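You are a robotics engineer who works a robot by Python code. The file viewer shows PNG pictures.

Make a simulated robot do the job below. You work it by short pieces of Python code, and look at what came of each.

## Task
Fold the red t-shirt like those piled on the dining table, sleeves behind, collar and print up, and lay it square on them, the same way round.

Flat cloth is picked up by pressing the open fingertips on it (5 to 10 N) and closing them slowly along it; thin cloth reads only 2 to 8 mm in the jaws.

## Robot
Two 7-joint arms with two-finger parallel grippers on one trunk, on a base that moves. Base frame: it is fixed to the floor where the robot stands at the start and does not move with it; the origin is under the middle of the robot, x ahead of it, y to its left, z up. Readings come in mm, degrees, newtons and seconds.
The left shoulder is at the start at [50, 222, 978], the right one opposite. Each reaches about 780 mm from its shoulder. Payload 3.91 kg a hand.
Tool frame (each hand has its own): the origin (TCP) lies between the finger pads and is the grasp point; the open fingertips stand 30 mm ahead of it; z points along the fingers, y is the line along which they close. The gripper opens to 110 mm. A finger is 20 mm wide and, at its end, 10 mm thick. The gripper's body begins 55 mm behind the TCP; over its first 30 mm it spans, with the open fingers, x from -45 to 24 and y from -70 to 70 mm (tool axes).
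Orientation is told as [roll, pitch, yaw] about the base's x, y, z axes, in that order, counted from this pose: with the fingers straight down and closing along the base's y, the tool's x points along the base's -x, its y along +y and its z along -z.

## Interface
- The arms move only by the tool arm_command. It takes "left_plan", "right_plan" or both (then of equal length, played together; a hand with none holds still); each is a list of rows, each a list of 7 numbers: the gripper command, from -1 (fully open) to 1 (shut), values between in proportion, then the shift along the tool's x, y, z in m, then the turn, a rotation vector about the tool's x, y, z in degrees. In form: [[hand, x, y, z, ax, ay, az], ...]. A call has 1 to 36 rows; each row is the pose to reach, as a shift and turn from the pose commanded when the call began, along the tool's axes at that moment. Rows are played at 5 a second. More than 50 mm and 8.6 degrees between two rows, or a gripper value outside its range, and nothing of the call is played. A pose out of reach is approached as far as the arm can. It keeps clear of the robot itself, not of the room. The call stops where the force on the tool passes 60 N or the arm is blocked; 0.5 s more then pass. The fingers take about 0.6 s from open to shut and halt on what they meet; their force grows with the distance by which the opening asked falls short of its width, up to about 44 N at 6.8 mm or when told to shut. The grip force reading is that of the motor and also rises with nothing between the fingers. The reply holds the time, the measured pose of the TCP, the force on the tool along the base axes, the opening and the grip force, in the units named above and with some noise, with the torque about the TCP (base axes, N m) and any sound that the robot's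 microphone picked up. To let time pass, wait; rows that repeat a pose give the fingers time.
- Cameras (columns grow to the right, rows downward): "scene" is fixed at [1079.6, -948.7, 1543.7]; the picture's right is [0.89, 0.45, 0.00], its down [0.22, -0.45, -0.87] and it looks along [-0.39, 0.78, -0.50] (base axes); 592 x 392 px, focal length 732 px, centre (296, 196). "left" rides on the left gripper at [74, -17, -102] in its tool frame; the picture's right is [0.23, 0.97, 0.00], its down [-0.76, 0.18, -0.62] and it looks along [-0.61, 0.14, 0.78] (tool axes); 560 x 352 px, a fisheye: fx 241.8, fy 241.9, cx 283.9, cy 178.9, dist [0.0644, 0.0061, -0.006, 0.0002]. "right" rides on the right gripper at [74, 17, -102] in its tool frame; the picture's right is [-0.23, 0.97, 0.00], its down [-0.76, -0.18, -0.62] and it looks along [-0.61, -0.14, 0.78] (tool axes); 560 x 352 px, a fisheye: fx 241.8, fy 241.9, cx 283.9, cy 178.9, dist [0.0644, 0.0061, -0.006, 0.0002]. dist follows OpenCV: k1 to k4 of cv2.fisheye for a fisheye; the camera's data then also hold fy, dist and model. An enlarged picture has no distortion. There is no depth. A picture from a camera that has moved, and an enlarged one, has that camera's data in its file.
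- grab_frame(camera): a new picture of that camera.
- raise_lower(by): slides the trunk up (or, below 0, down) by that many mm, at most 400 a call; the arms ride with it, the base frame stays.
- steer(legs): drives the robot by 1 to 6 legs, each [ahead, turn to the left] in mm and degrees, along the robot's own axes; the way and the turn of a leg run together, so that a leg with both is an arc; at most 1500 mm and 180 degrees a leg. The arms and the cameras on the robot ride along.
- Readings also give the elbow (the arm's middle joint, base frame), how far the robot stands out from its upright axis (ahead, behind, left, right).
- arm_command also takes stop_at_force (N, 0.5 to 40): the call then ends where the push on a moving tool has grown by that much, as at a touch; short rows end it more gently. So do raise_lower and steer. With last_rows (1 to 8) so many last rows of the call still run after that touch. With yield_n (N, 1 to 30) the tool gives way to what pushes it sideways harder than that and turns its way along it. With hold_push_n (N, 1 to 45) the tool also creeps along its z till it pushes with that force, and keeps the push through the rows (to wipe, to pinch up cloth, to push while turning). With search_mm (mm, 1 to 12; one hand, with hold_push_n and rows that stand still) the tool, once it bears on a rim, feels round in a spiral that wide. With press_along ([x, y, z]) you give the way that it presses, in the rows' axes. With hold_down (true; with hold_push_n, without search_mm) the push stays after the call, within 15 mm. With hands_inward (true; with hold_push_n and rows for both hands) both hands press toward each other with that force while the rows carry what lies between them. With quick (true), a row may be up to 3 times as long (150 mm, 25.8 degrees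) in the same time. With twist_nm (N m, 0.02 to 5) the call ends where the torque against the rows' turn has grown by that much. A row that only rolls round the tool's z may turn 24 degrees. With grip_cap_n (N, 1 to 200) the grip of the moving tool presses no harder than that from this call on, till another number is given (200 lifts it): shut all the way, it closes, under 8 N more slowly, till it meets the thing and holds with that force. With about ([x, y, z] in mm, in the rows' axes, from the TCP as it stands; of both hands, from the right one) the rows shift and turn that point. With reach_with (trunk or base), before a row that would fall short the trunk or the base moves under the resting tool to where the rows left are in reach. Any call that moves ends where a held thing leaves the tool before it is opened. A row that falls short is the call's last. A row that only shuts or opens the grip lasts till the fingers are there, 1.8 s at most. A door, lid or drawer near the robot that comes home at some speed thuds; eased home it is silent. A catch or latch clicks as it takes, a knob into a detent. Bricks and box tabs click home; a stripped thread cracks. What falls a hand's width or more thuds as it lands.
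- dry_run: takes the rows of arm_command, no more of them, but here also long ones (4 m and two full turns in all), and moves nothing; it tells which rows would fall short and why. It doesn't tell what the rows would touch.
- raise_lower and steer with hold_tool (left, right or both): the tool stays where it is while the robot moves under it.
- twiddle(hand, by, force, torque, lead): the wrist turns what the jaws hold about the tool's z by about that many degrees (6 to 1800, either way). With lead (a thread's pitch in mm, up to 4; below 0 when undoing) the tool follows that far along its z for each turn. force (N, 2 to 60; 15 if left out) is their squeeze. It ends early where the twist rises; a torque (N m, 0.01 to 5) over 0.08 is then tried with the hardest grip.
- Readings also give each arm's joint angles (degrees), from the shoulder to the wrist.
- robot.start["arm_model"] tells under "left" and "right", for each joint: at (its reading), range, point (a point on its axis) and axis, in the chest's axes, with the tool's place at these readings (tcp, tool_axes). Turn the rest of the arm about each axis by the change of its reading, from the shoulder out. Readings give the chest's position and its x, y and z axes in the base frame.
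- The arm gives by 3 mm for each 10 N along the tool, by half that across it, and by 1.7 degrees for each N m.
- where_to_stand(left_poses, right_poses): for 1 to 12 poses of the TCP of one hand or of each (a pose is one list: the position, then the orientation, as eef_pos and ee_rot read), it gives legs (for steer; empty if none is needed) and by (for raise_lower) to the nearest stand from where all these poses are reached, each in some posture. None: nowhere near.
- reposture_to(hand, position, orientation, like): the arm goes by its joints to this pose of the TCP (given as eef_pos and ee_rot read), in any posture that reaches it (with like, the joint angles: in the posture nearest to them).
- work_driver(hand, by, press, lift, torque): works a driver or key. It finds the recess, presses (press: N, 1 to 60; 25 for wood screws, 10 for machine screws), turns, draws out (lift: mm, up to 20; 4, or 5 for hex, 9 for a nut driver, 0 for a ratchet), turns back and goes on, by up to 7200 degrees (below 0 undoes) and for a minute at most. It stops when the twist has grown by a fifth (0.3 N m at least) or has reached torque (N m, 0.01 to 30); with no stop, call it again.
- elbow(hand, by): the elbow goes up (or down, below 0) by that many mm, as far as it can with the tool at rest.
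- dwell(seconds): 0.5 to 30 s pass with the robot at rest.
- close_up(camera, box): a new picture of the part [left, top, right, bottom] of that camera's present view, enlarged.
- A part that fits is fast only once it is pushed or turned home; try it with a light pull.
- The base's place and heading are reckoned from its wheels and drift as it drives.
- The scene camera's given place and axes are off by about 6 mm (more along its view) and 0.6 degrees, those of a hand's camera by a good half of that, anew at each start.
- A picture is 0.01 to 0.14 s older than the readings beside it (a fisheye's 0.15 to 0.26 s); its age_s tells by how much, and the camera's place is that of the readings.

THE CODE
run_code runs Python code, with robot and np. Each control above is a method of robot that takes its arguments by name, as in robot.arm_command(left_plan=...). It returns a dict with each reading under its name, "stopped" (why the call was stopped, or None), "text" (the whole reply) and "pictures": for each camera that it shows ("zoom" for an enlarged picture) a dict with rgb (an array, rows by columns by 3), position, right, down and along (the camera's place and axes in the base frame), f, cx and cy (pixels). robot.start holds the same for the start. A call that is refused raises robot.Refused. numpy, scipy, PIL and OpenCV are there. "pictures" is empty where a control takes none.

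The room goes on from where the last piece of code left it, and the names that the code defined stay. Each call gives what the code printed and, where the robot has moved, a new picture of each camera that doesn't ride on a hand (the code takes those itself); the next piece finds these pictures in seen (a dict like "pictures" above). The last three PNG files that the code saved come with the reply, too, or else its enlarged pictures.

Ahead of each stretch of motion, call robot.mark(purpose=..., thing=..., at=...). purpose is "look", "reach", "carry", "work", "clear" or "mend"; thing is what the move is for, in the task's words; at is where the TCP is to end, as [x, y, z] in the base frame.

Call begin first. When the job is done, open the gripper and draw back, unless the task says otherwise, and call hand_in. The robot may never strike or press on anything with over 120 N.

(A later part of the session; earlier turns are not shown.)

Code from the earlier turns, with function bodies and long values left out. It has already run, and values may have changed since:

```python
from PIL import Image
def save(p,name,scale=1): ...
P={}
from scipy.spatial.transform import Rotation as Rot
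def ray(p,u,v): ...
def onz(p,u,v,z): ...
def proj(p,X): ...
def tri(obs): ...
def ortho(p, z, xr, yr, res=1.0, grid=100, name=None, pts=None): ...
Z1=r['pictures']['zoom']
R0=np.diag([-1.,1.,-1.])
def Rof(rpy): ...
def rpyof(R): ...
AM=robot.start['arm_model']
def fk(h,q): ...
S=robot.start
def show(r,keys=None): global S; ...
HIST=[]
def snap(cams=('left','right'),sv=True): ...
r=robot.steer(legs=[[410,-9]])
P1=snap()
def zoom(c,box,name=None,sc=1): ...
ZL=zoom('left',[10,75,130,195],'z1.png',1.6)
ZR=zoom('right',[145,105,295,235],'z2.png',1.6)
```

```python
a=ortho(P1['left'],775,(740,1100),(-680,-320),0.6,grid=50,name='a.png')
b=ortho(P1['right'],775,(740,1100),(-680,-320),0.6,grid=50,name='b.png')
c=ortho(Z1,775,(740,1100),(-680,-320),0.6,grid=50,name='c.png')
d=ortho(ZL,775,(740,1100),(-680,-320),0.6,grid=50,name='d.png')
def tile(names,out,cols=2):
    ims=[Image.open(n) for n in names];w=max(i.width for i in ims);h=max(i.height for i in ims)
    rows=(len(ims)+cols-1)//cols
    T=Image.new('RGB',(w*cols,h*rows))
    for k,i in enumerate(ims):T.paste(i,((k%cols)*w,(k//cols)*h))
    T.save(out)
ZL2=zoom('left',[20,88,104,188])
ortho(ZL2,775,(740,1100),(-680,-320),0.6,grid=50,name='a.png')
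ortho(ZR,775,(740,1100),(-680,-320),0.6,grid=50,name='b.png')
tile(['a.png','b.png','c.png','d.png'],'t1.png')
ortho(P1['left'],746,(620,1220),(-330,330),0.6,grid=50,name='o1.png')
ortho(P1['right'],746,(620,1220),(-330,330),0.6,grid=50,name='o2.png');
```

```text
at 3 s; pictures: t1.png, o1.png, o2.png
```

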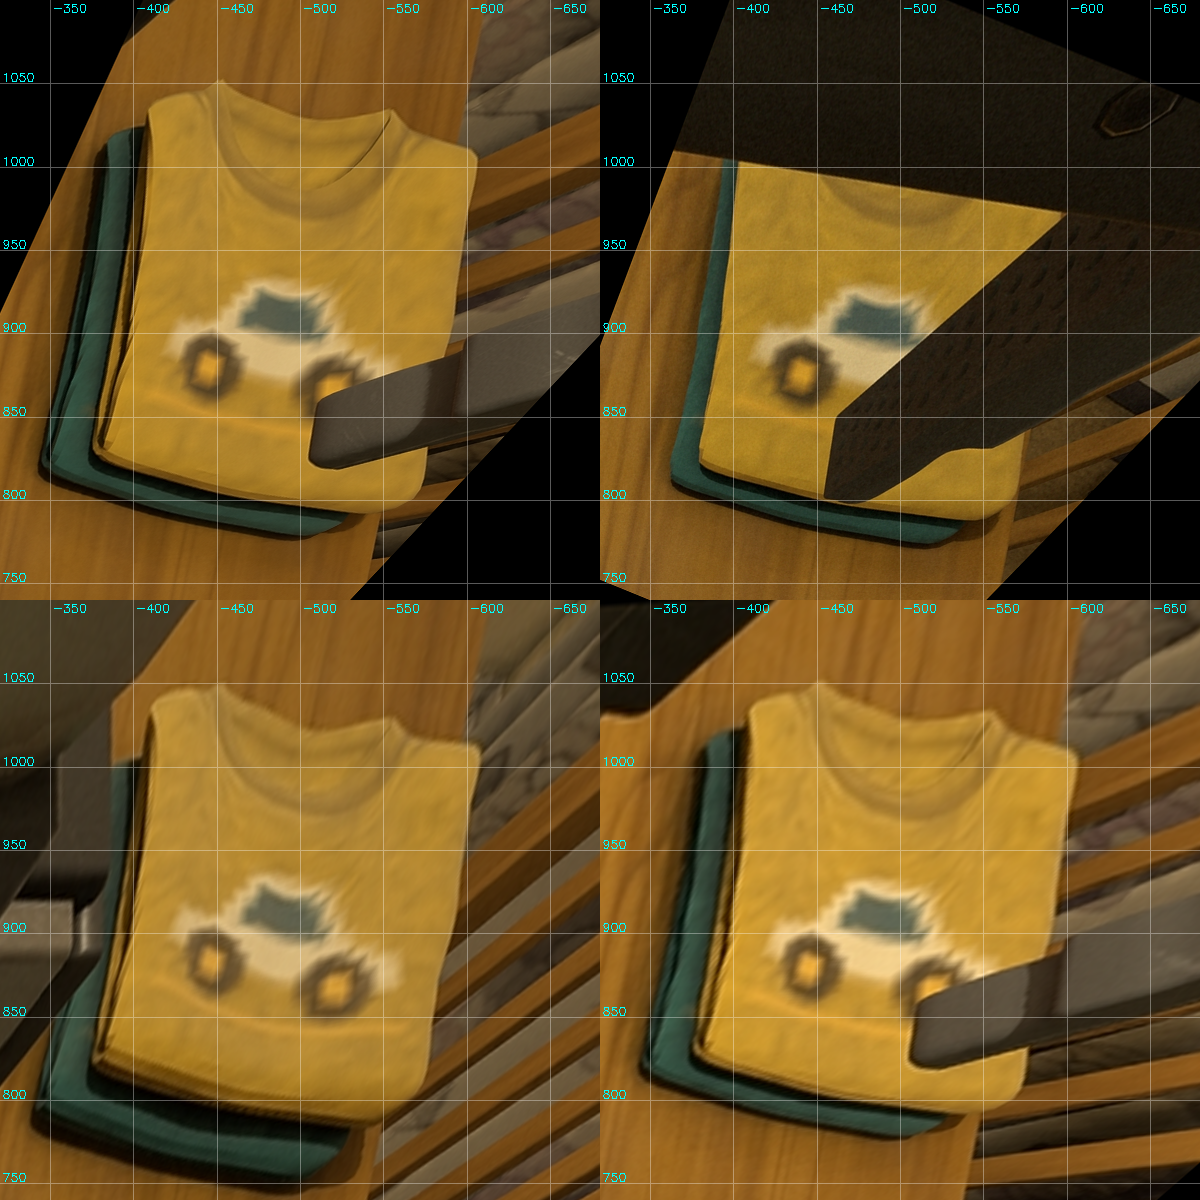

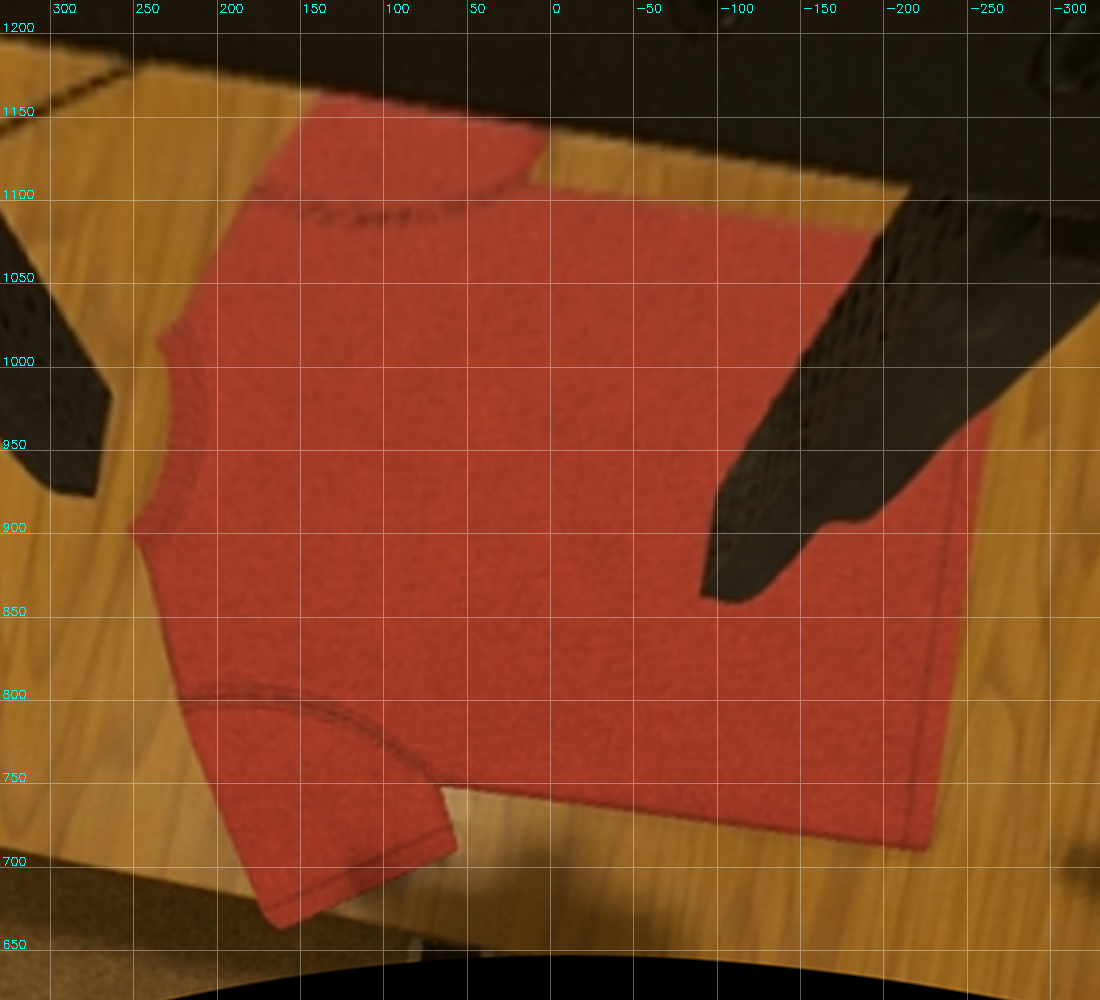

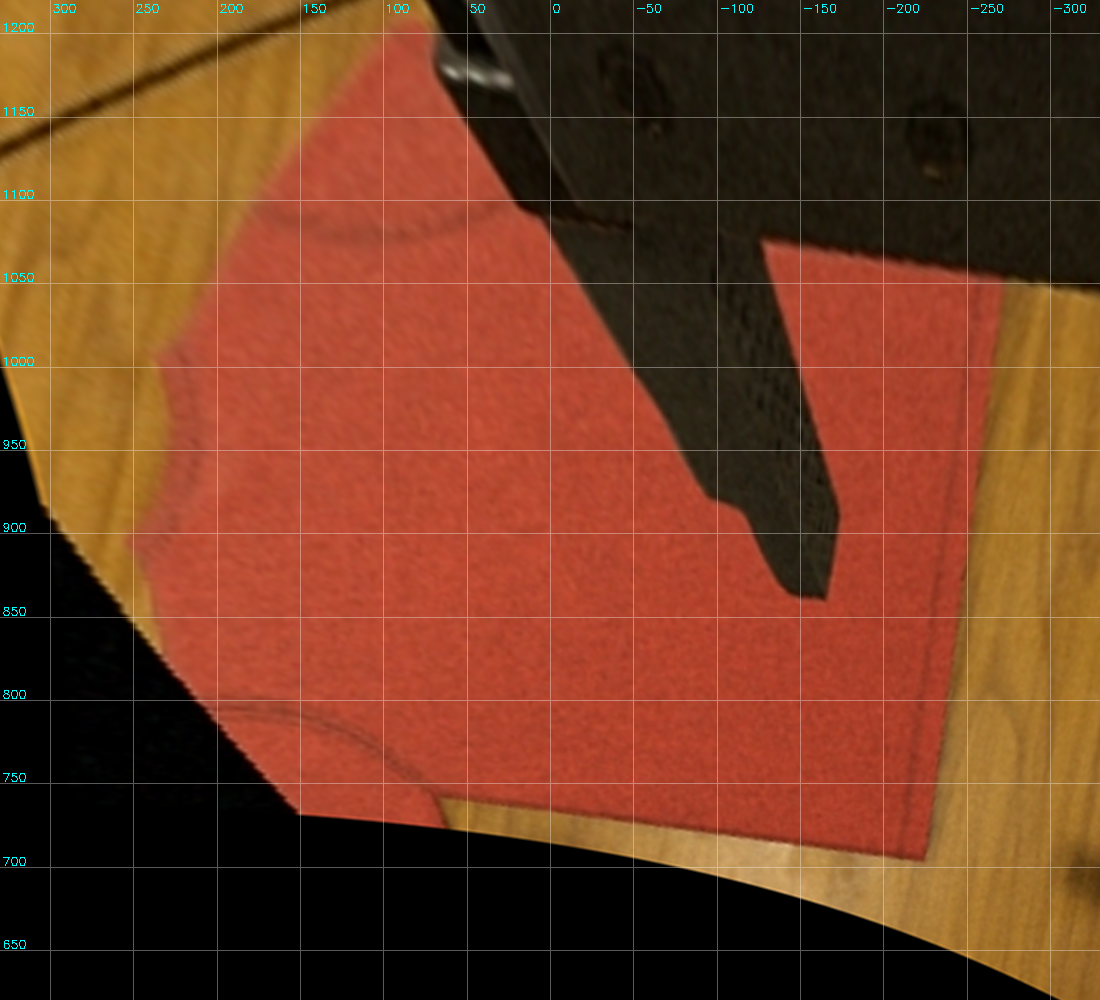

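```python
from scipy.interpolate import CubicSpline, PchipInterpolator
from scipy.spatial.transform import Slerp
TH=-7.8
U=np.array([np.cos(np.radians(TH)),np.sin(np.radians(TH)),0]);V=np.array([-U[1],U[0],0]);O=np.array([886.3,-251.6,0]);Zv=np.array([0,0,1.])
def W(u,v,z): return O+u*U+v*V+z*Zv
def UV(p): d=np.asarray(p,float)-O;return np.array([d@U,d@V,d[2]])
def gcmd(w): return float(np.clip(1-w/55.,-1,1))
def cur(h): return np.array(S[h+'_eef_pos'],float),Rof(S[h+'_ee_rot'])
def tipof(h): p,R=cur(h);return p+30*R[:,2]
def pose(tip,yaw,pitch=0,roll=0):
    R=Rof([roll,pitch,yaw]);return np.asarray(tip,float)-30*R[:,2],R
def rows(h,seq):
    p0,Rc=cur(h);out=[]
    for p,R,w in seq:
        out.append([gcmd(w)]+list(map(float,Rc.T@(p-p0)/1000))+list(map(float,Rot.from_matrix(Rc.T@R).as_rotvec(degrees=True))))
    return out
def steps(h,seq):
    p0,Rc=cur(h);m=0;a=0
    for p,R,w in seq:
        m=max(m,np.linalg.norm(p-p0));a=max(a,np.degrees(Rot.from_matrix(Rc.T@R).magnitude()));p0,Rc=p,R
    return round(m,1),round(a,1)
def ease(n,k=0.6):
    t=np.arange(1,n+1)/n
    return (1-k)*t+k*(0.5-0.5*np.cos(np.pi*t))
def path(h,keys,n,w0,k=0.6,ts=None):
    # keys: (tip,[roll,pitch,yaw],opening); smooth curve from the present pose through them
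    rp=np.array(S[h+'_ee_rot'],float)
    K=[np.r_[tipof(h),rp,w0]]+[np.r_[a,b,c] for a,b,c in keys];K=np.array(K,float)
    K[:,3:6]=np.degrees(np.unwrap(np.radians(K[:,3:6]),axis=0))
    if ts is None:
        d=np.linalg.norm(np.diff(K[:,:3],axis=0),axis=1)+2*np.linalg.norm(np.diff(K[:,3:6],axis=0),axis=1)+1e-3
        ts=np.r_[0,np.cumsum(d)]/d.sum()
    f=PchipInterpolator(ts,K) if len(K)>2 else (lambda t:K[0]+(K[1]-K[0])*t)
    seq=[]
    for t in ease(n,k):
        q=f(t);p,R=pose(q[:3],q[5],q[4],q[3]);seq.append((p,R,q[6]))
    return seq
def plan(L=None,Rr=None):
    kw={}
    if L is not None: kw['left_plan']=rows('left',L)
    if Rr is not None: kw['right_plan']=rows('right',Rr)
    return kw
def dry(L=None,Rr=None):
    if L is not None: print('L step',steps('left',L))
    if Rr is not None: print('R step',steps('right',Rr))
    print(robot.dry_run(**plan(L,Rr))['text'])
def go(L=None,Rr=None,**kw):
    r=robot.arm_command(**plan(L,Rr),**kw);show(r)
    for h in('left','right'): print('  tip uv',h,np.round(UV(tipof(h)),1))
    ex=[l for l in r['text'].split('\n') if not any(l.startswith(s) for s in('t:','left_','right_','trunk','robot x','stands','chest'))]
    if ex: print(ex)
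    return r
es=np.array([-0.515,0.857]);ei=np.array([0.857,0.515])
gl=np.array([-216.4,280.8])+70*es+12*ei; gr=np.array([-170.,41.])
print(gl,W(*gl,0),W(*gr,0))
L=path('left',[(W(*gl,815),[0,0,TH+28],52),(W(*gl,760),[0,0,TH+31],52)],11,110)
Rr=path('right',[(W(*gr,815),[0,0,TH],52),(W(*gr,760),[0,0,TH],52)],11,110)
dry(L,Rr)
L2=L+[pose(W(*gl,742),TH+31)+(0,),pose(W(-100,325,840),TH,10)+(0,),pose(W(30,325,755),TH-31,25)+(0,)]
R2=Rr+[pose(W(*gr,742),TH)+(0,),pose(W(-100,65,800),TH,10)+(0,),pose(W(-35,65,755),TH,25)+(0,)]
dry(L2,R2)
```

```text
[-242.166  346.97 ] [693.46379063 125.02547552   0.        ] [ 723.43720559 -187.90769123    0.        ]
L step (np.float64(37.4), np.float64(4.3))
R step (np.float64(30.6), np.float64(0.3))
left hand would fall short: row 8, 9, 10, 11 (row 8: joint 4 at its end (1 is at the shoulder); short by 9.0 mm and 1.0 degrees; the last pose is in reach with the trunk moved by -100.0 mm; with reach_with the robot looks for a place from which the rows are in reach)
L step (np.float64(178.1), np.float64(34.4))
R step (np.float64(97.7), np.float64(15.0))
left hand would fall short: row 8, 9, 10, 11, 12, 14 (row 8: joint 4 at its end (1 is at the shoulder); short by 9.0 mm and 1.0 degrees; another posture of the arm reaches the last pose; with reach_with the robot looks for a place from which the rows are in reach)
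at 3 s; pictures: scene
```

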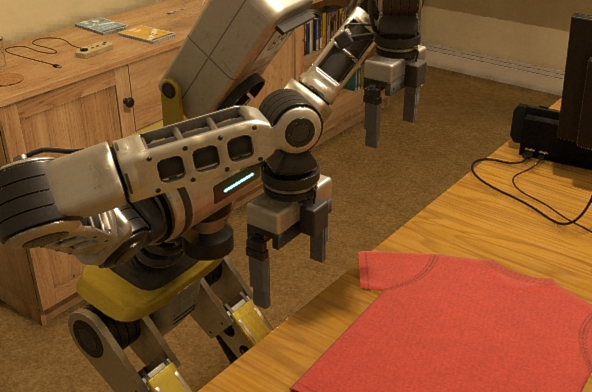

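```python
from scipy.optimize import least_squares
for q4 in (2,20,40,60,120,130,135,140,144):
    q=list(AM['left']['at']);q[3]=q4;_,_,pts=fk('left',q);print(q4,round(np.linalg.norm(pts[5]-pts[1]),1),end='; ')
print()
def chest(): return np.array(S['chest position'],float),Rot.from_euler('z',S['robot x, y, heading'][2],degrees=True).as_matrix()
def ik(h,p,R,q0,C=None):
    c,Rc=C if C is not None else chest()
    pl=Rc.T@(p-c);Rl=Rc.T@R;rg=np.array(AM[h]['range'])
    q0=np.clip(np.array(q0,float),rg[:,0]+1.1,rg[:,1]-1.1)
    def f(q):
        a,b,_=fk(h,q);return np.r_[a-pl,3*Rot.from_matrix(b@Rl.T).as_rotvec(degrees=True),0.02*(q-q0)]
    s=least_squares(f,q0,bounds=(rg[:,0]+1,rg[:,1]-1))
    _,_,pts=fk(h,s.x)
    return s.x,np.linalg.norm(s.fun[:6]),c+Rc@pts[3]
def wd(h,p,R,C=None):
    c,Rc=C if C is not None else chest()
    sh=c+Rc@np.array([50,222.2 if h=='left' else -222.2,0]);return np.linalg.norm(p-190*R[:,2]-sh)
for dz in(-80,0,60,100,140):
    c,Rc=chest();C=(c+dz*Zv,Rc)
    print(dz,[int(wd('left',p,R,C)) for p,R,w in L2],[int(wd('right',p,R,C)) for p,R,w in R2])
for pt in (0,5,10,15):
    print(pt,wd('left',*pose(W(*gl,742),TH+31,pt)),wd('left',*pose(W(*gl,765),TH+31,pt)))
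```

```text
2 586.1; 20 583.6; 40 563.9; 60 527.1; 120 327.5; 130 283.8; 135 261.2; 140 238.0; 144 219.2; 
-80 [447, 426, 400, 369, 337, 305, 276, 252, 236, 224, 217, 211, 414, 562] [433, 421, 406, 390, 374, 359, 345, 334, 325, 319, 315, 311, 431, 532]
0 [384, 364, 339, 310, 280, 252, 229, 214, 206, 202, 201, 202, 391, 560] [380, 370, 358, 345, 334, 323, 315, 310, 306, 305, 304, 305, 416, 529]
60 [342, 323, 299, 272, 246, 224, 209, 202, 202, 205, 209, 215, 383, 566] [348, 340, 330, 321, 313, 308, 305, 304, 305, 308, 310, 314, 415, 535]
100 [317, 298, 276, 252, 229, 212, 203, 203, 209, 217, 223, 232, 383, 573] [331, 324, 316, 310, 305, 304, 305, 307, 311, 316, 320, 325, 419, 543]
140 [295, 278, 257, 237, 219, 208, 206, 212, 223, 235, 244, 254, 388, 583] [318, 313, 307, 304, 303, 305, 309, 315, 322, 329, 334, 342, 426, 553]
0 202.13904666358692 201.67199653413405
5 217.47613029915482 216.9533534992797
10 233.3913164403921 232.65674512092443
15 249.6647777672509 248.59418862800504
at 3 s; pictures: none, as the robot has not moved
```

```python
L=path('left',[(W(gl[0]+8,gl[1],815),[0,10,TH+28],52),(W(*gl,760),[0,10,TH+31],52)],11,110)
Rr=path('right',[(W(*gr,815),[0,0,TH],52),(W(*gr,760),[0,0,TH],52)],11,110)
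t=robot.dry_run(**plan(L,Rr))['text'];print(t)
if 'short' not in t:
    robot.mark(purpose='reach',thing='near sleeve and hem corner of the red t-shirt',at=list(map(float,L[-1][0])))
    go(L,Rr);P2=snap()
```

```text
every row is in reach
t 5.4 stopped None base [413.3, -31.1, -9.3] chest [414.1, -32.8, 978.0] out [380.0, 290.0, 550.0, 420.0]
  left [698.4, 127.2, 790.0] [0.1, 10.1, 23.0] F [0.9, -1.0, 0.3] gap 54.1 0.0 elb [670.0, 414.0, 1043.0] q [120.8, 63.9, -123.8, 141.0, -75.8, 74.2, -77.8]
  right [723.3, -187.8, 789.7] [0.0, 0.3, -7.7] F [-1.1, -0.5, 3.8] gap 53.1 0.1 elb [635.0, -427.0, 1114.0] q [122.9, 29.5, -124.6, 125.3, -73.9, 61.2, -98.7]
  tip uv left [-242.1  347.1  760.5]
  tip uv right [-170.3   41.1  759.7]
["left joints allow a turn about the tool's z of: [90.0, -250.0]", "right joints allow a turn about the tool's z of: [280.0, -70.0]"]
at 5 s; pictures: scene, left.png, right.png
```

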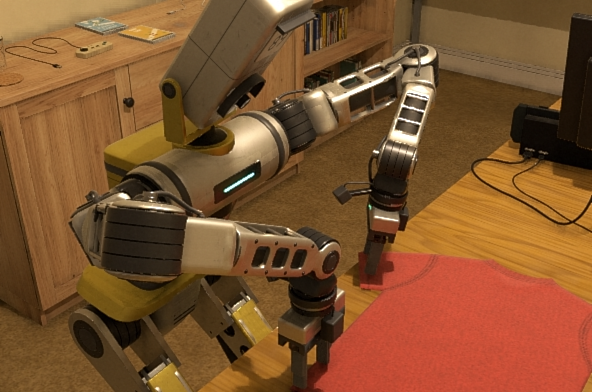

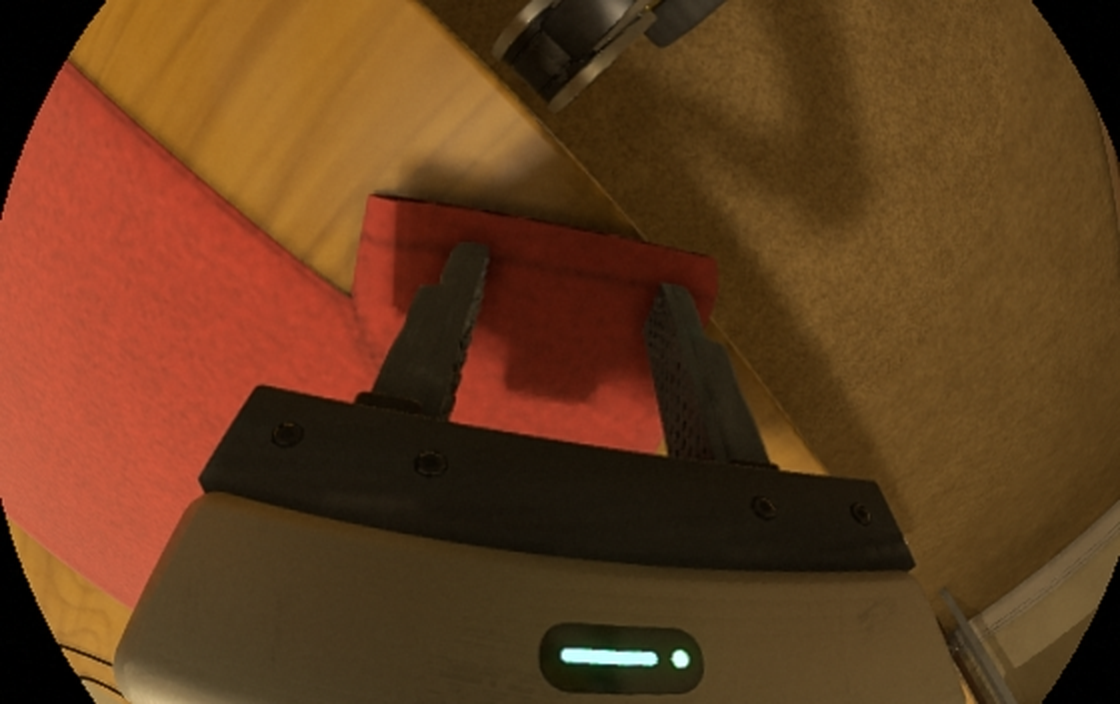

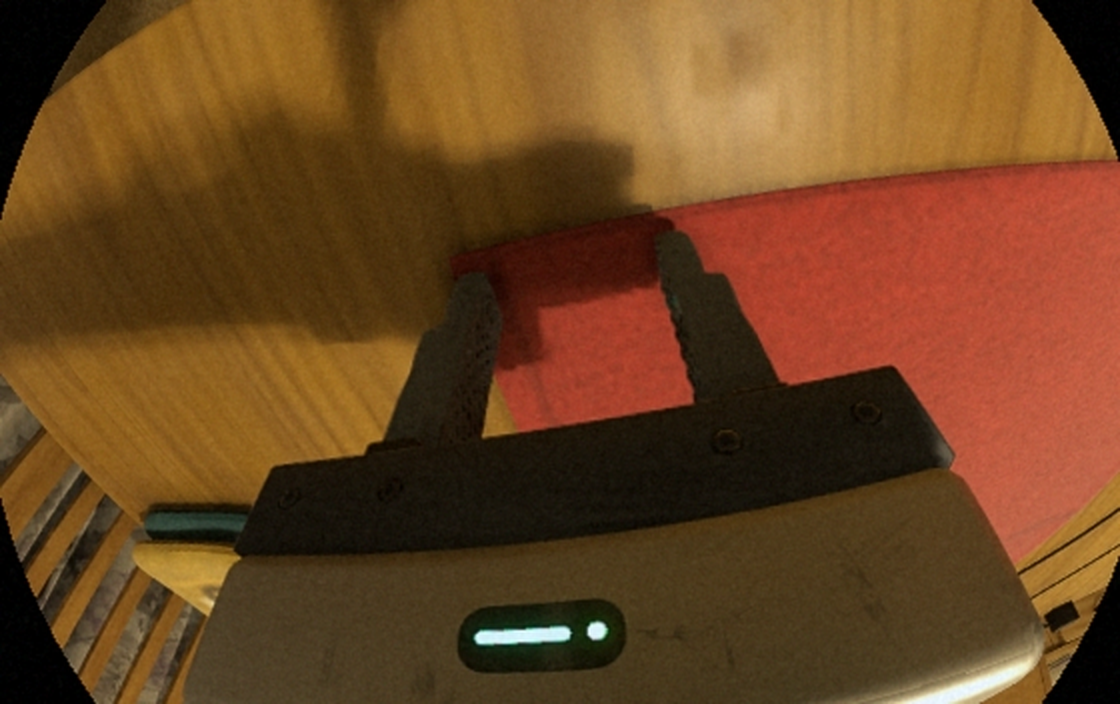

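```python
def foot(h,w=None):
    p,R=cur(h);w=S[h+'_finger_gap'] if w is None else w
    return [p+R@np.array([a,s*(w/2+b),30]) for s in(-1,1) for a in(-10,10) for b in(0,10)]
print(tri([(P2['left'],185.5,98),(P['scene'],361,289)]),tri([(P2['left'],185.5,98),(P1['left'],276.5,38.5)]))
print(tri([(P2['right'],226,129),(P1['right'],310,30.5)]),tri([(P2['right'],226,129),(P1['left'],127,43)]))
print(tri([(P2['left'],176,147),(P1['left'],281,60)]))
ortho(P2['left'],744,(640,800),(30,210),0.3,grid=20,name='a.png',pts=foot('left'))
ortho(P2['right'],744,(660,820),(-270,-90),0.3,grid=20,name='b.png',pts=foot('right'))
tile(['a.png','b.png'],'t1.png')
z=zoom('right',[60,240,140,320],'z1.png',1.5)
```

```text
(array([710.05919333,  54.45821863, 740.42038043]), [np.float64(0.5836535907669881), np.float64(0.583653590767018)]) (array([710.43293405,  56.40161156, 743.49342506]), [np.float64(1.3685098434135563), np.float64(1.3685098434136136)])
(array([ 704.82864114, -223.07066709,  748.58141652]), [np.float64(0.7373946738745564), np.float64(0.737394673874545)]) (array([ 711.00680495, -229.14884391,  736.92398716]), [np.float64(1.62246036502815), np.float64(1.6224603650280738)])
(array([749.57239028,  66.12365419, 737.08367857]), [np.float64(1.755013009570769), np.float64(1.7550130095707348)])
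at 5 s; pictures: b.png, t1.png, z1.png
```

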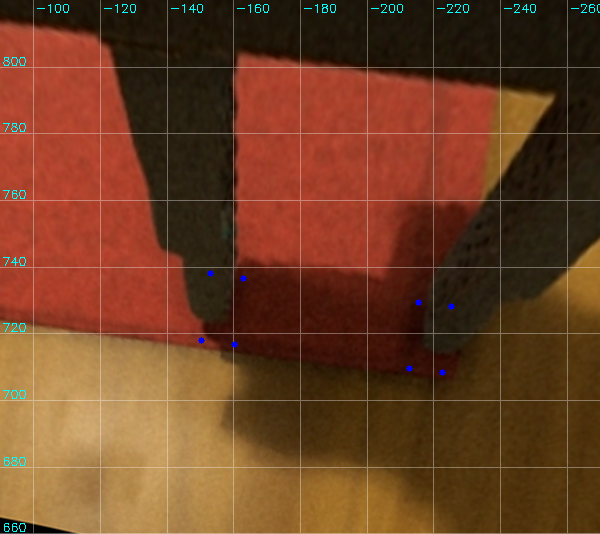

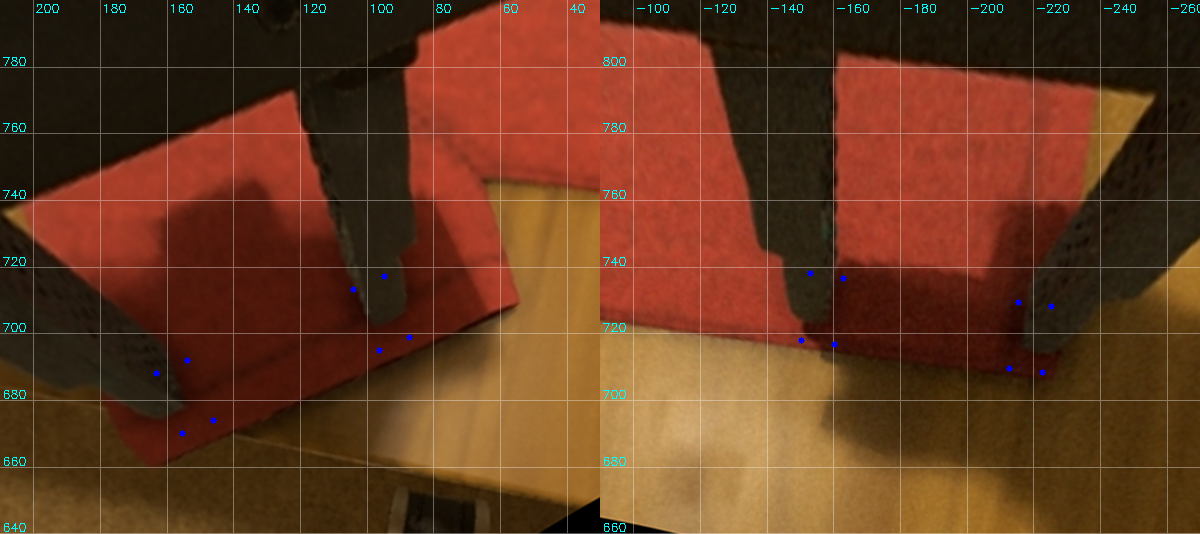

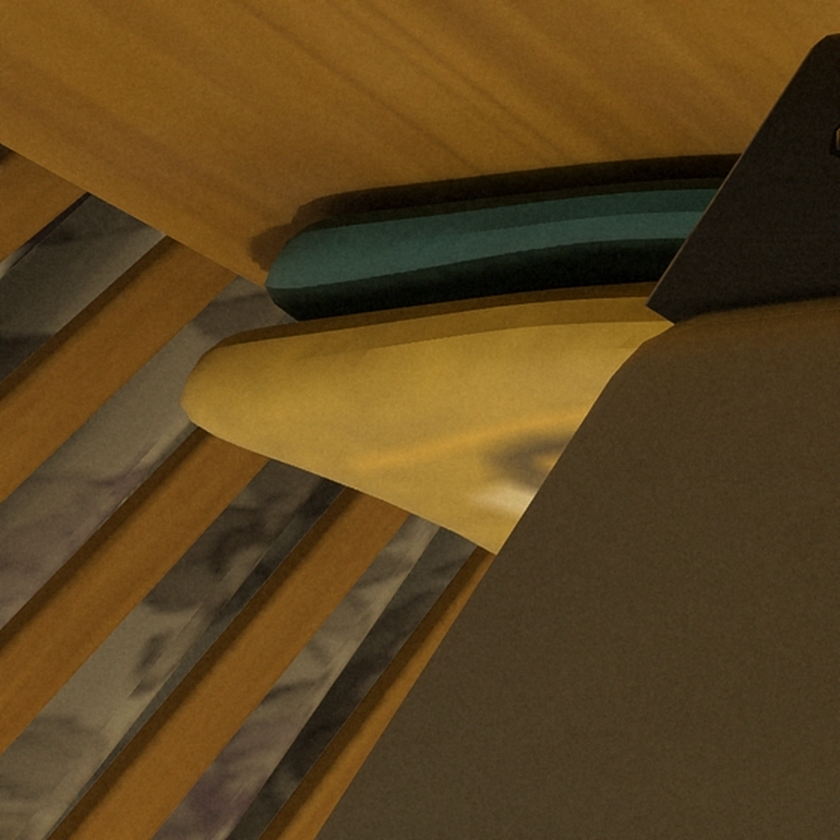

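```python
def shift(h,d,w):
    p,R=cur(h);return (p+np.asarray(d,float),R,w)
L=[shift('left',Zv*-z+U*x,52) for z,x in((7,1.5),(12,3),(13,3),(13,3),(13,3))]
Rr=[shift('right',Zv*-z+V*x,52) for z,x in((7,1),(12,2),(13,2),(13,2),(13,2))]
robot.mark(purpose='work',thing='pinch near sleeve and hem corner of the red t-shirt',at=list(map(float,L[-1][0])))
r=go(L,Rr,hold_push_n=8.5)
```

```text
t 6.7 stopped None base [413.3, -31.1, -9.3] chest [413.7, -32.8, 977.9] out [380.0, 290.0, 550.0, 420.0]
  left [701.9, 126.7, 782.9] [0.1, 10.1, 22.9] F [-2.9, -2.9, 7.7] gap 51.2 0.1 elb [673.0, 413.0, 1040.0] q [119.2, 63.5, -124.0, 140.1, -77.2, 73.5, -78.2]
  right [723.7, -186.2, 782.4] [-0.1, 0.0, -7.8] F [-1.2, -0.8, 8.8] gap 51.8 0.0 elb [639.0, -424.0, 1110.0] q [121.9, 28.7, -125.0, 125.1, -75.3, 60.5, -97.6]
  tip uv left [-238.6  347.1  753.4]
  tip uv right [-170.    42.7  752.4]
["left joints allow a turn about the tool's z of: [90.0, -250.0]", "right joints allow a turn about the tool's z of: [280.0, -70.0]"]
at 7 s; pictures: scene
```

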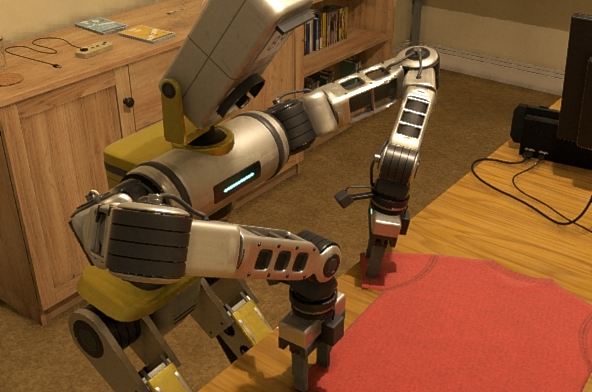

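```python
P3=snap(sv=False)
zoom('left',[170,80,370,200],'a.png');zoom('right',[200,80,380,200],'b.png');tile(['a.png','b.png'],'t1.png')
print(tri([(P2['left'],185.5,98),(P1['left'],276.5,38.5)]))
save(P3['left'],'left.png',2);save(P3['right'],'right.png',2)
```

```text
(array([710.43293405,  56.40161156, 743.49342506]), [np.float64(1.3685098434135563), np.float64(1.3685098434136136)])
at 7 s; pictures: t1.png, left.png, right.png
```

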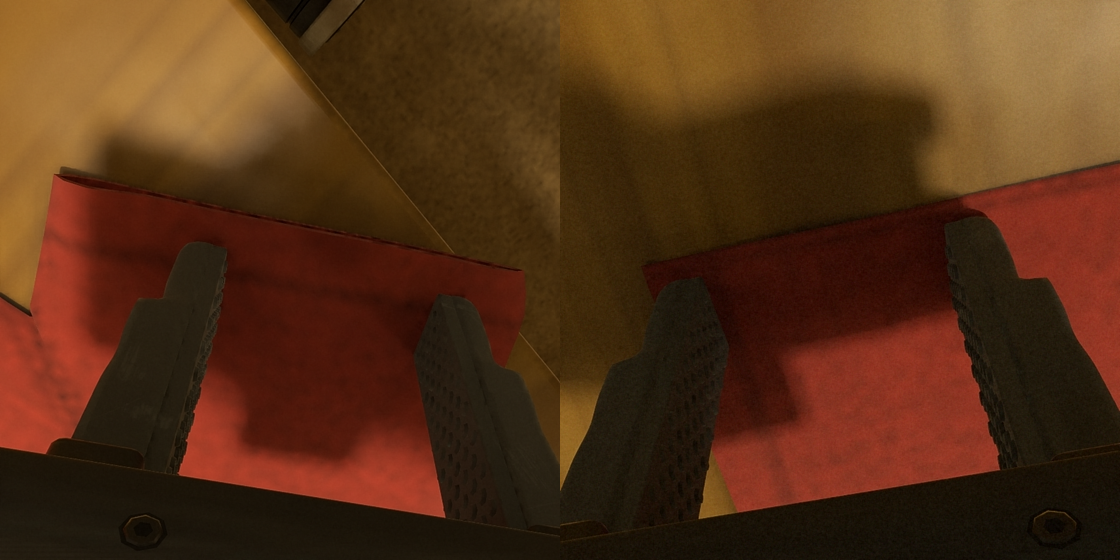

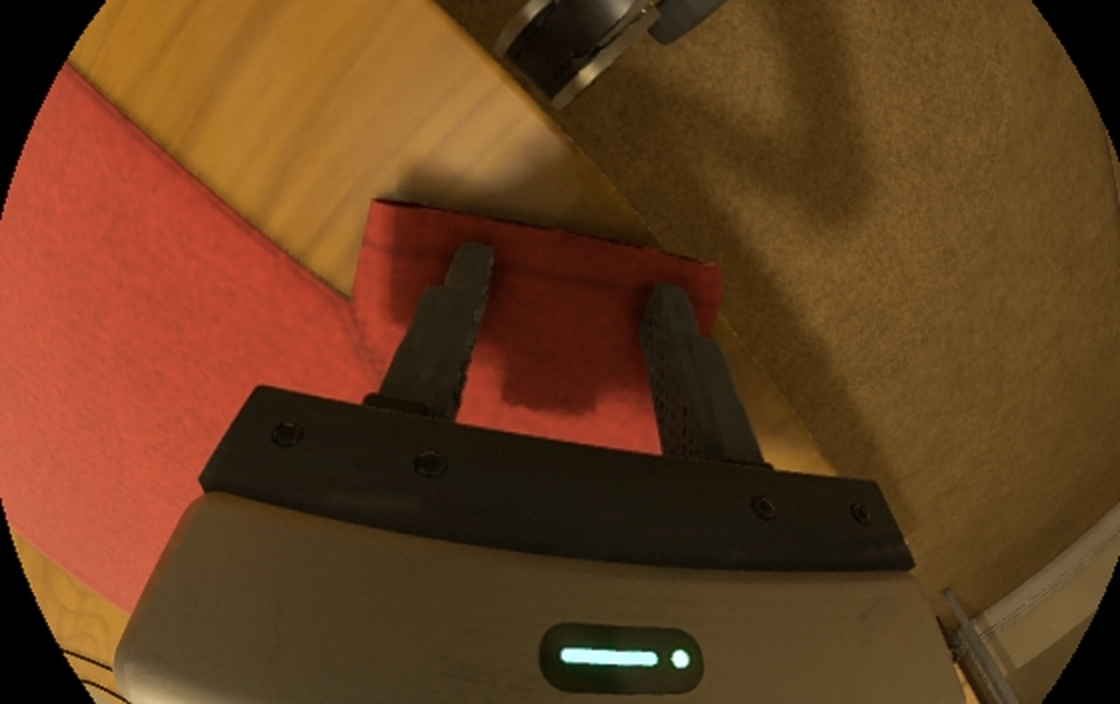

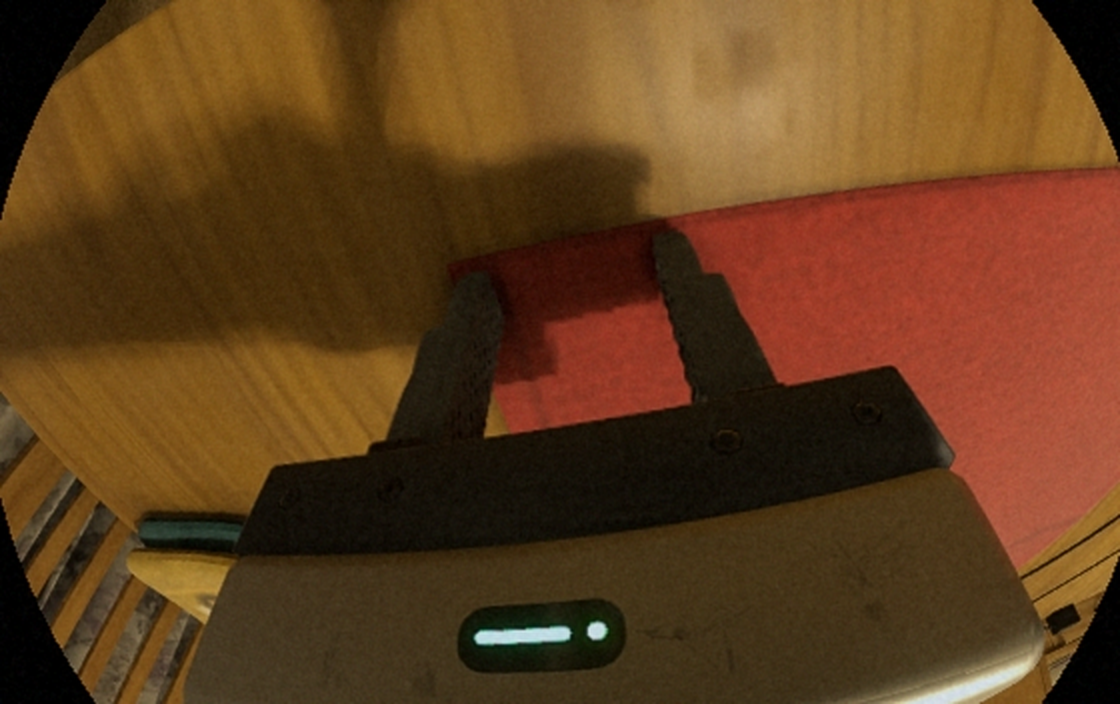

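```python
def pinch_seq(h,sgn,w0,n=8,frac=0.9):
    p,R=cur(h);seq=[]
    for i in range(1,n+1):
        w=w0*(1-i/n)
        seq.append((p+sgn*R[:,1]*frac*(w0-max(w,3))/2,R,w))
    seq.append(seq[-1])
    return seq
L=pinch_seq('left',-1,52);Rr=pinch_seq('right',1,52)
r=go(L,Rr,hold_push_n=8.5)
P4=snap()
```

```text
t 9.0 stopped None base [413.3, -31.1, -9.3] chest [413.7, -32.8, 978.0] out [380.0, 290.0, 530.0, 400.0]
  left [710.8, 106.8, 783.0] [0.1, 9.6, 23.3] F [-1.9, 2.2, 6.9] gap 5.0 6.1 elb [694.0, 393.0, 1048.0] q [117.5, 57.8, -122.1, 137.7, -76.6, 71.3, -75.1]
  right [727.1, -165.0, 782.4] [-0.3, -0.4, -7.9] F [0.7, -3.9, 8.3] gap 3.0 44.1 elb [652.0, -405.0, 1111.0] q [120.9, 24.4, -123.1, 123.2, -74.9, 60.4, -94.7]
  tip uv left [-226.8  328.7  753.4]
  tip uv right [-169.3   64.   752.4]
["left joints allow a turn about the tool's z of: [90.0, -250.0]", "right joints allow a turn about the tool's z of: [290.0, -80.0]"]
at 9 s; pictures: scene, left.png, right.png
```

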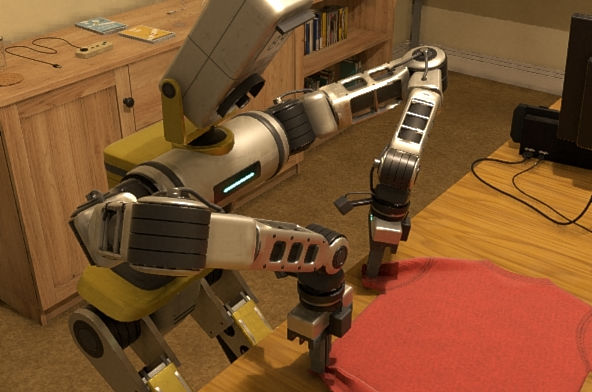

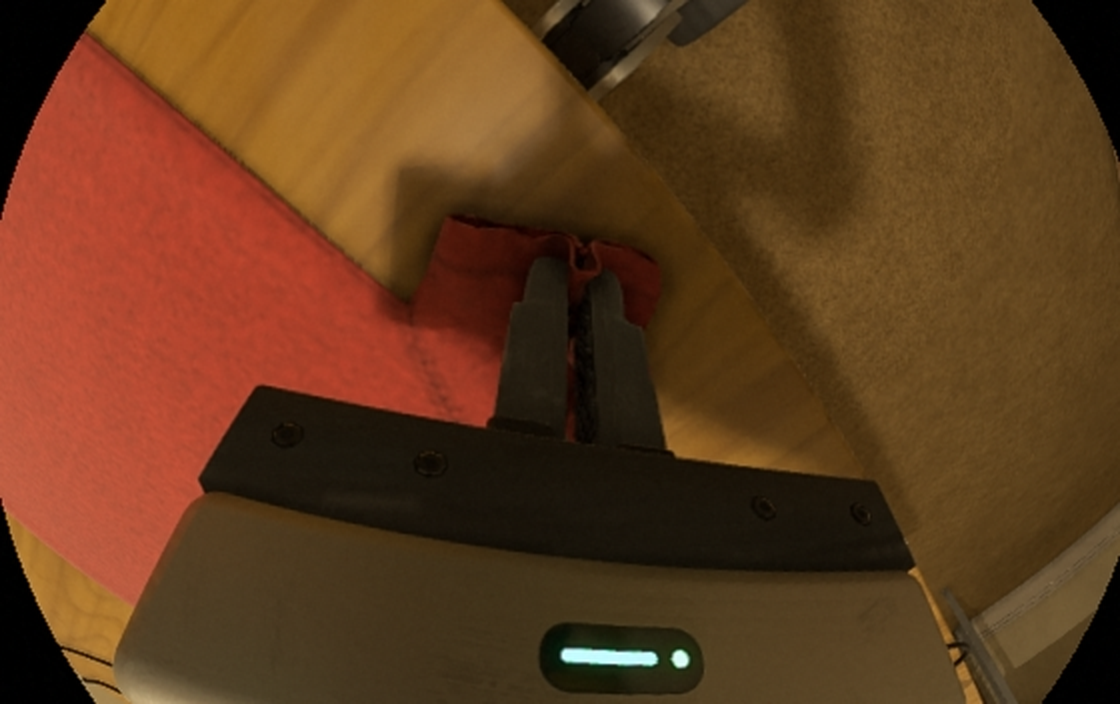

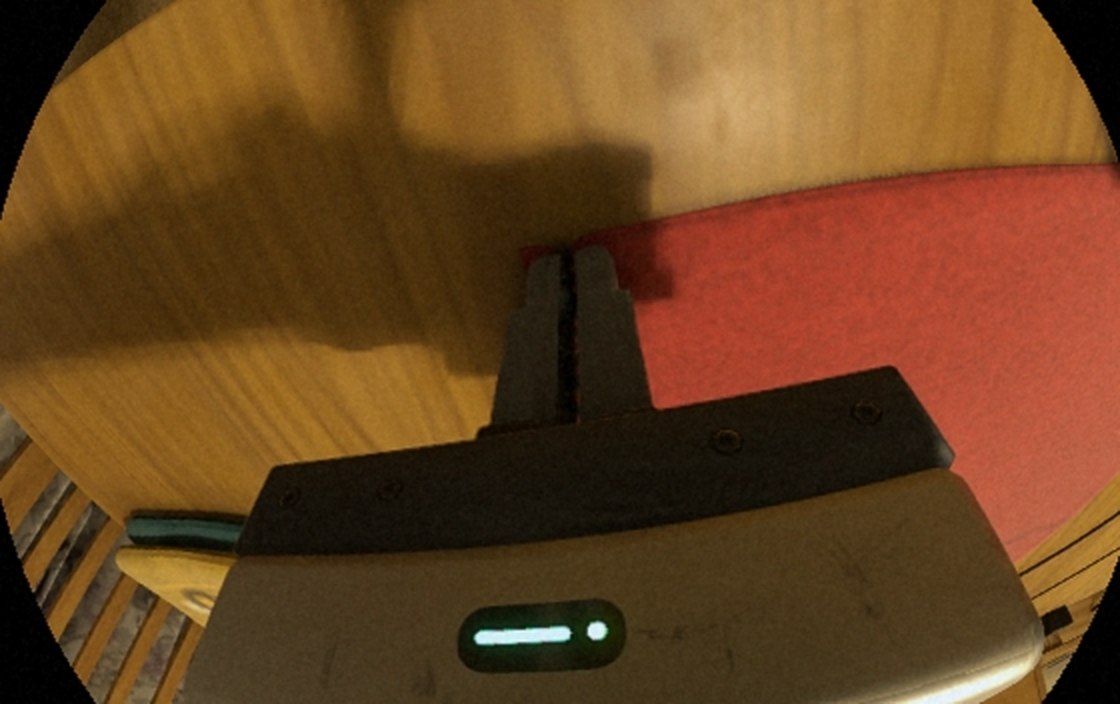

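```python
def arc(h,u1,v1,z1,H,yaw1,pitch1,n,w=0,k=0.6):
    a=UV(tipof(h));rp=S[h+'_ee_rot'];seq=[]
    for t in ease(n,k):
        th=np.pi*t;s=(1-np.cos(th))/2
        u=a[0]+(u1-a[0])*s;v=a[1]+(v1-a[1])*s;z=a[2]+(z1-a[2])*s+H*np.sin(th)
        m=0.5*s+0.5*t
        seq.append(pose(W(u,v,z),rp[2]+(yaw1-rp[2])*m,rp[1]+(pitch1-rp[1])*m)+(w,))
    return seq
L=arc('left',8,329,778,92,TH-31,28,16)
Rr=arc('right',-50,64,772,46,TH,32,16)
t=robot.dry_run(**plan(L,Rr))['text'];print(t,steps('left',L),steps('right',Rr))
if 'short' not in t:
    robot.mark(purpose='work',thing='fold near side of the red t-shirt',at=list(map(float,L[-1][0])))
    go(L,Rr);P5=snap()
```

```text
left hand would fall short: row 15, 16 (row 15: joint 6, 7 at its end (1 is at the shoulder); short by 6.0 mm and 1.0 degrees; another posture of the arm reaches the last pose; with reach_with the robot looks for a place from which the rows are in reach) (np.float64(32.1), np.float64(6.9)) (np.float64(17.6), np.float64(3.5))
at 9 s; pictures: scene
```

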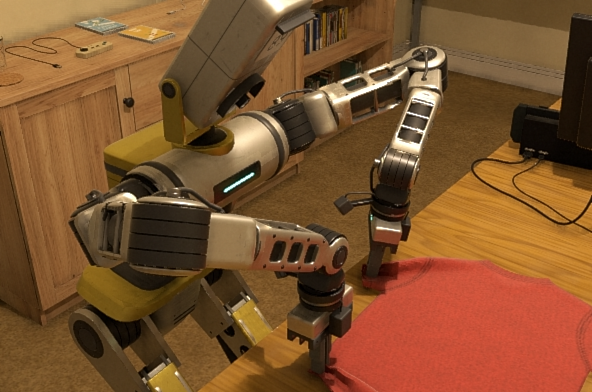

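```python
for yw,pt in((-24,20),(-20,16),(-15,12)):
    L=arc('left',8,329,778,92,TH+yw,pt,16)
    Lx=L+[pose(W(35,335,760),TH+yw,pt)+(0,)]
    t=robot.dry_run(**plan(Lx,Rr+Rr[-1:]))['text'];print(yw,pt,t)
    if 'short' not in t: break
if 'short' not in t:
    robot.mark(purpose='work',thing='fold near side of the red t-shirt',at=list(map(float,L[-1][0])))
    go(L,Rr);P5=snap()
```

```text
-24 20 every row is in reach
t 12.7 stopped None base [413.3, -31.1, -9.3] chest [414.1, -32.7, 977.3] out [630.0, 290.0, 390.0, 320.0]
  left [947.4, 67.9, 802.4] [-0.3, 19.9, -32.0] F [-1.3, -0.5, 1.8] gap 5.0 5.5 elb [790.0, 223.0, 1028.0] q [101.8, 21.2, -113.1, 61.4, -66.2, 98.6, -166.7]
  right [861.1, -182.5, 794.3] [0.5, 32.4, -7.4] F [-0.3, 1.1, 3.4] gap 3.0 43.7 elb [715.0, -332.0, 1018.0] q [99.7, 8.3, -116.5, 55.0, -46.4, 100.7, -140.8]
  tip uv left [  7.8 328.9 774.2]
  tip uv right [-50.4  65.2 769. ]
["left joints allow a turn about the tool's z of: [0.0, -350.0]", "right joints allow a turn about the tool's z of: [320.0, -30.0]"]
at 13 s; pictures: scene, left.png, right.png
```

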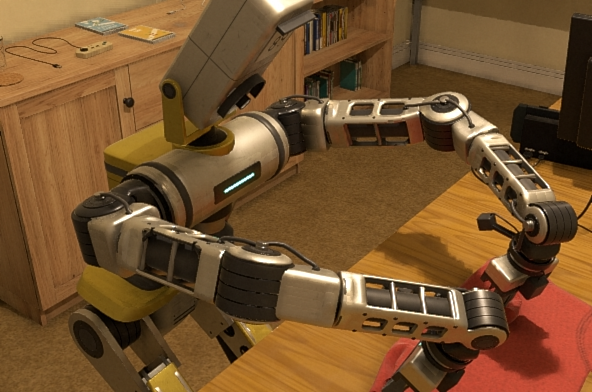

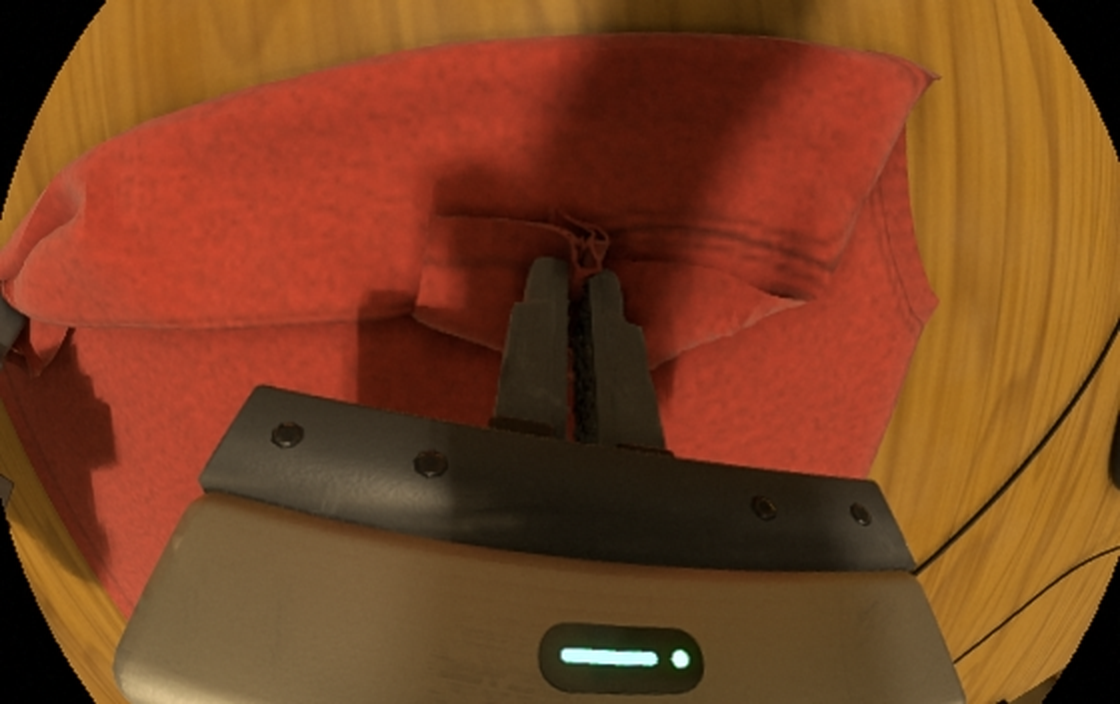

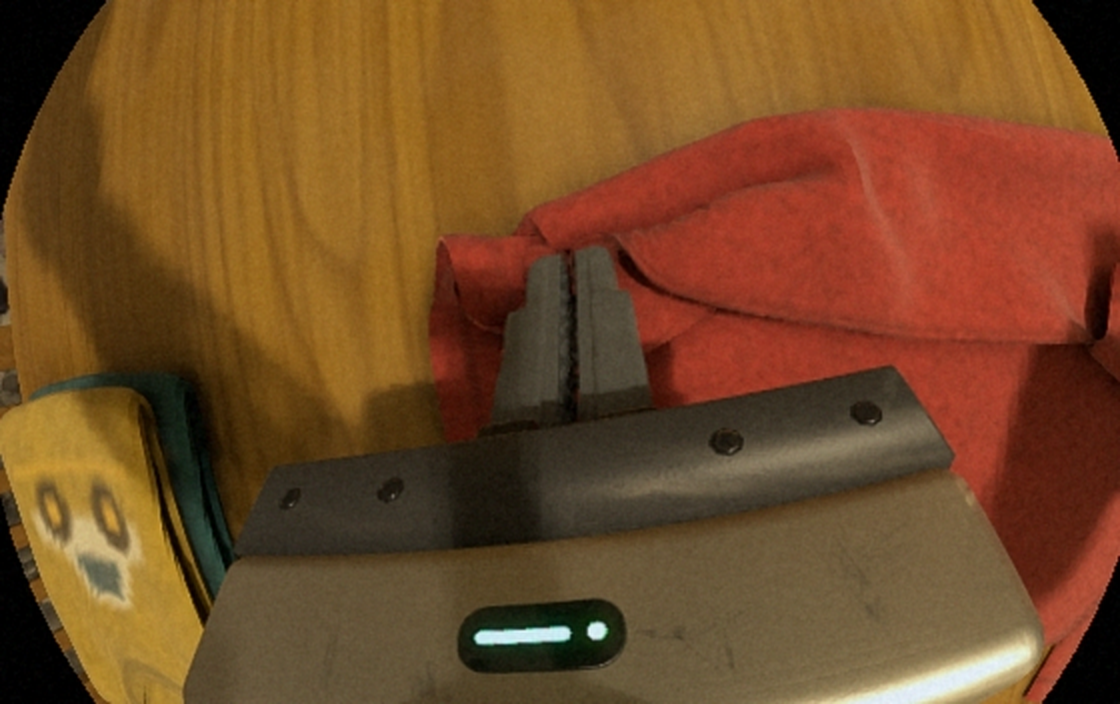

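```python
def orthoS(p,z,ur=(-220,320),vr=(-80,560),res=0.6,name=None,grid=50,pts=None):
    q=dict(p);M=np.array([U,V,Zv])
    q['position']=M@(np.array(p['position'])-O)
    for k in('right','down','along'): q[k]=M@np.array(p[k])
    return ortho(q,z,ur,vr,res,grid,name,None if pts is None else [UV(x) for x in pts])
orthoS(P5['left'],756,(-220,150),name='a.png',pts=foot('left'))
orthoS(P5['right'],756,(-220,150),name='b.png',pts=foot('right'))
tile(['a.png','b.png'],'t1.png',1)
```

```text
at 13 s; pictures: a.png, b.png, t1.png
```

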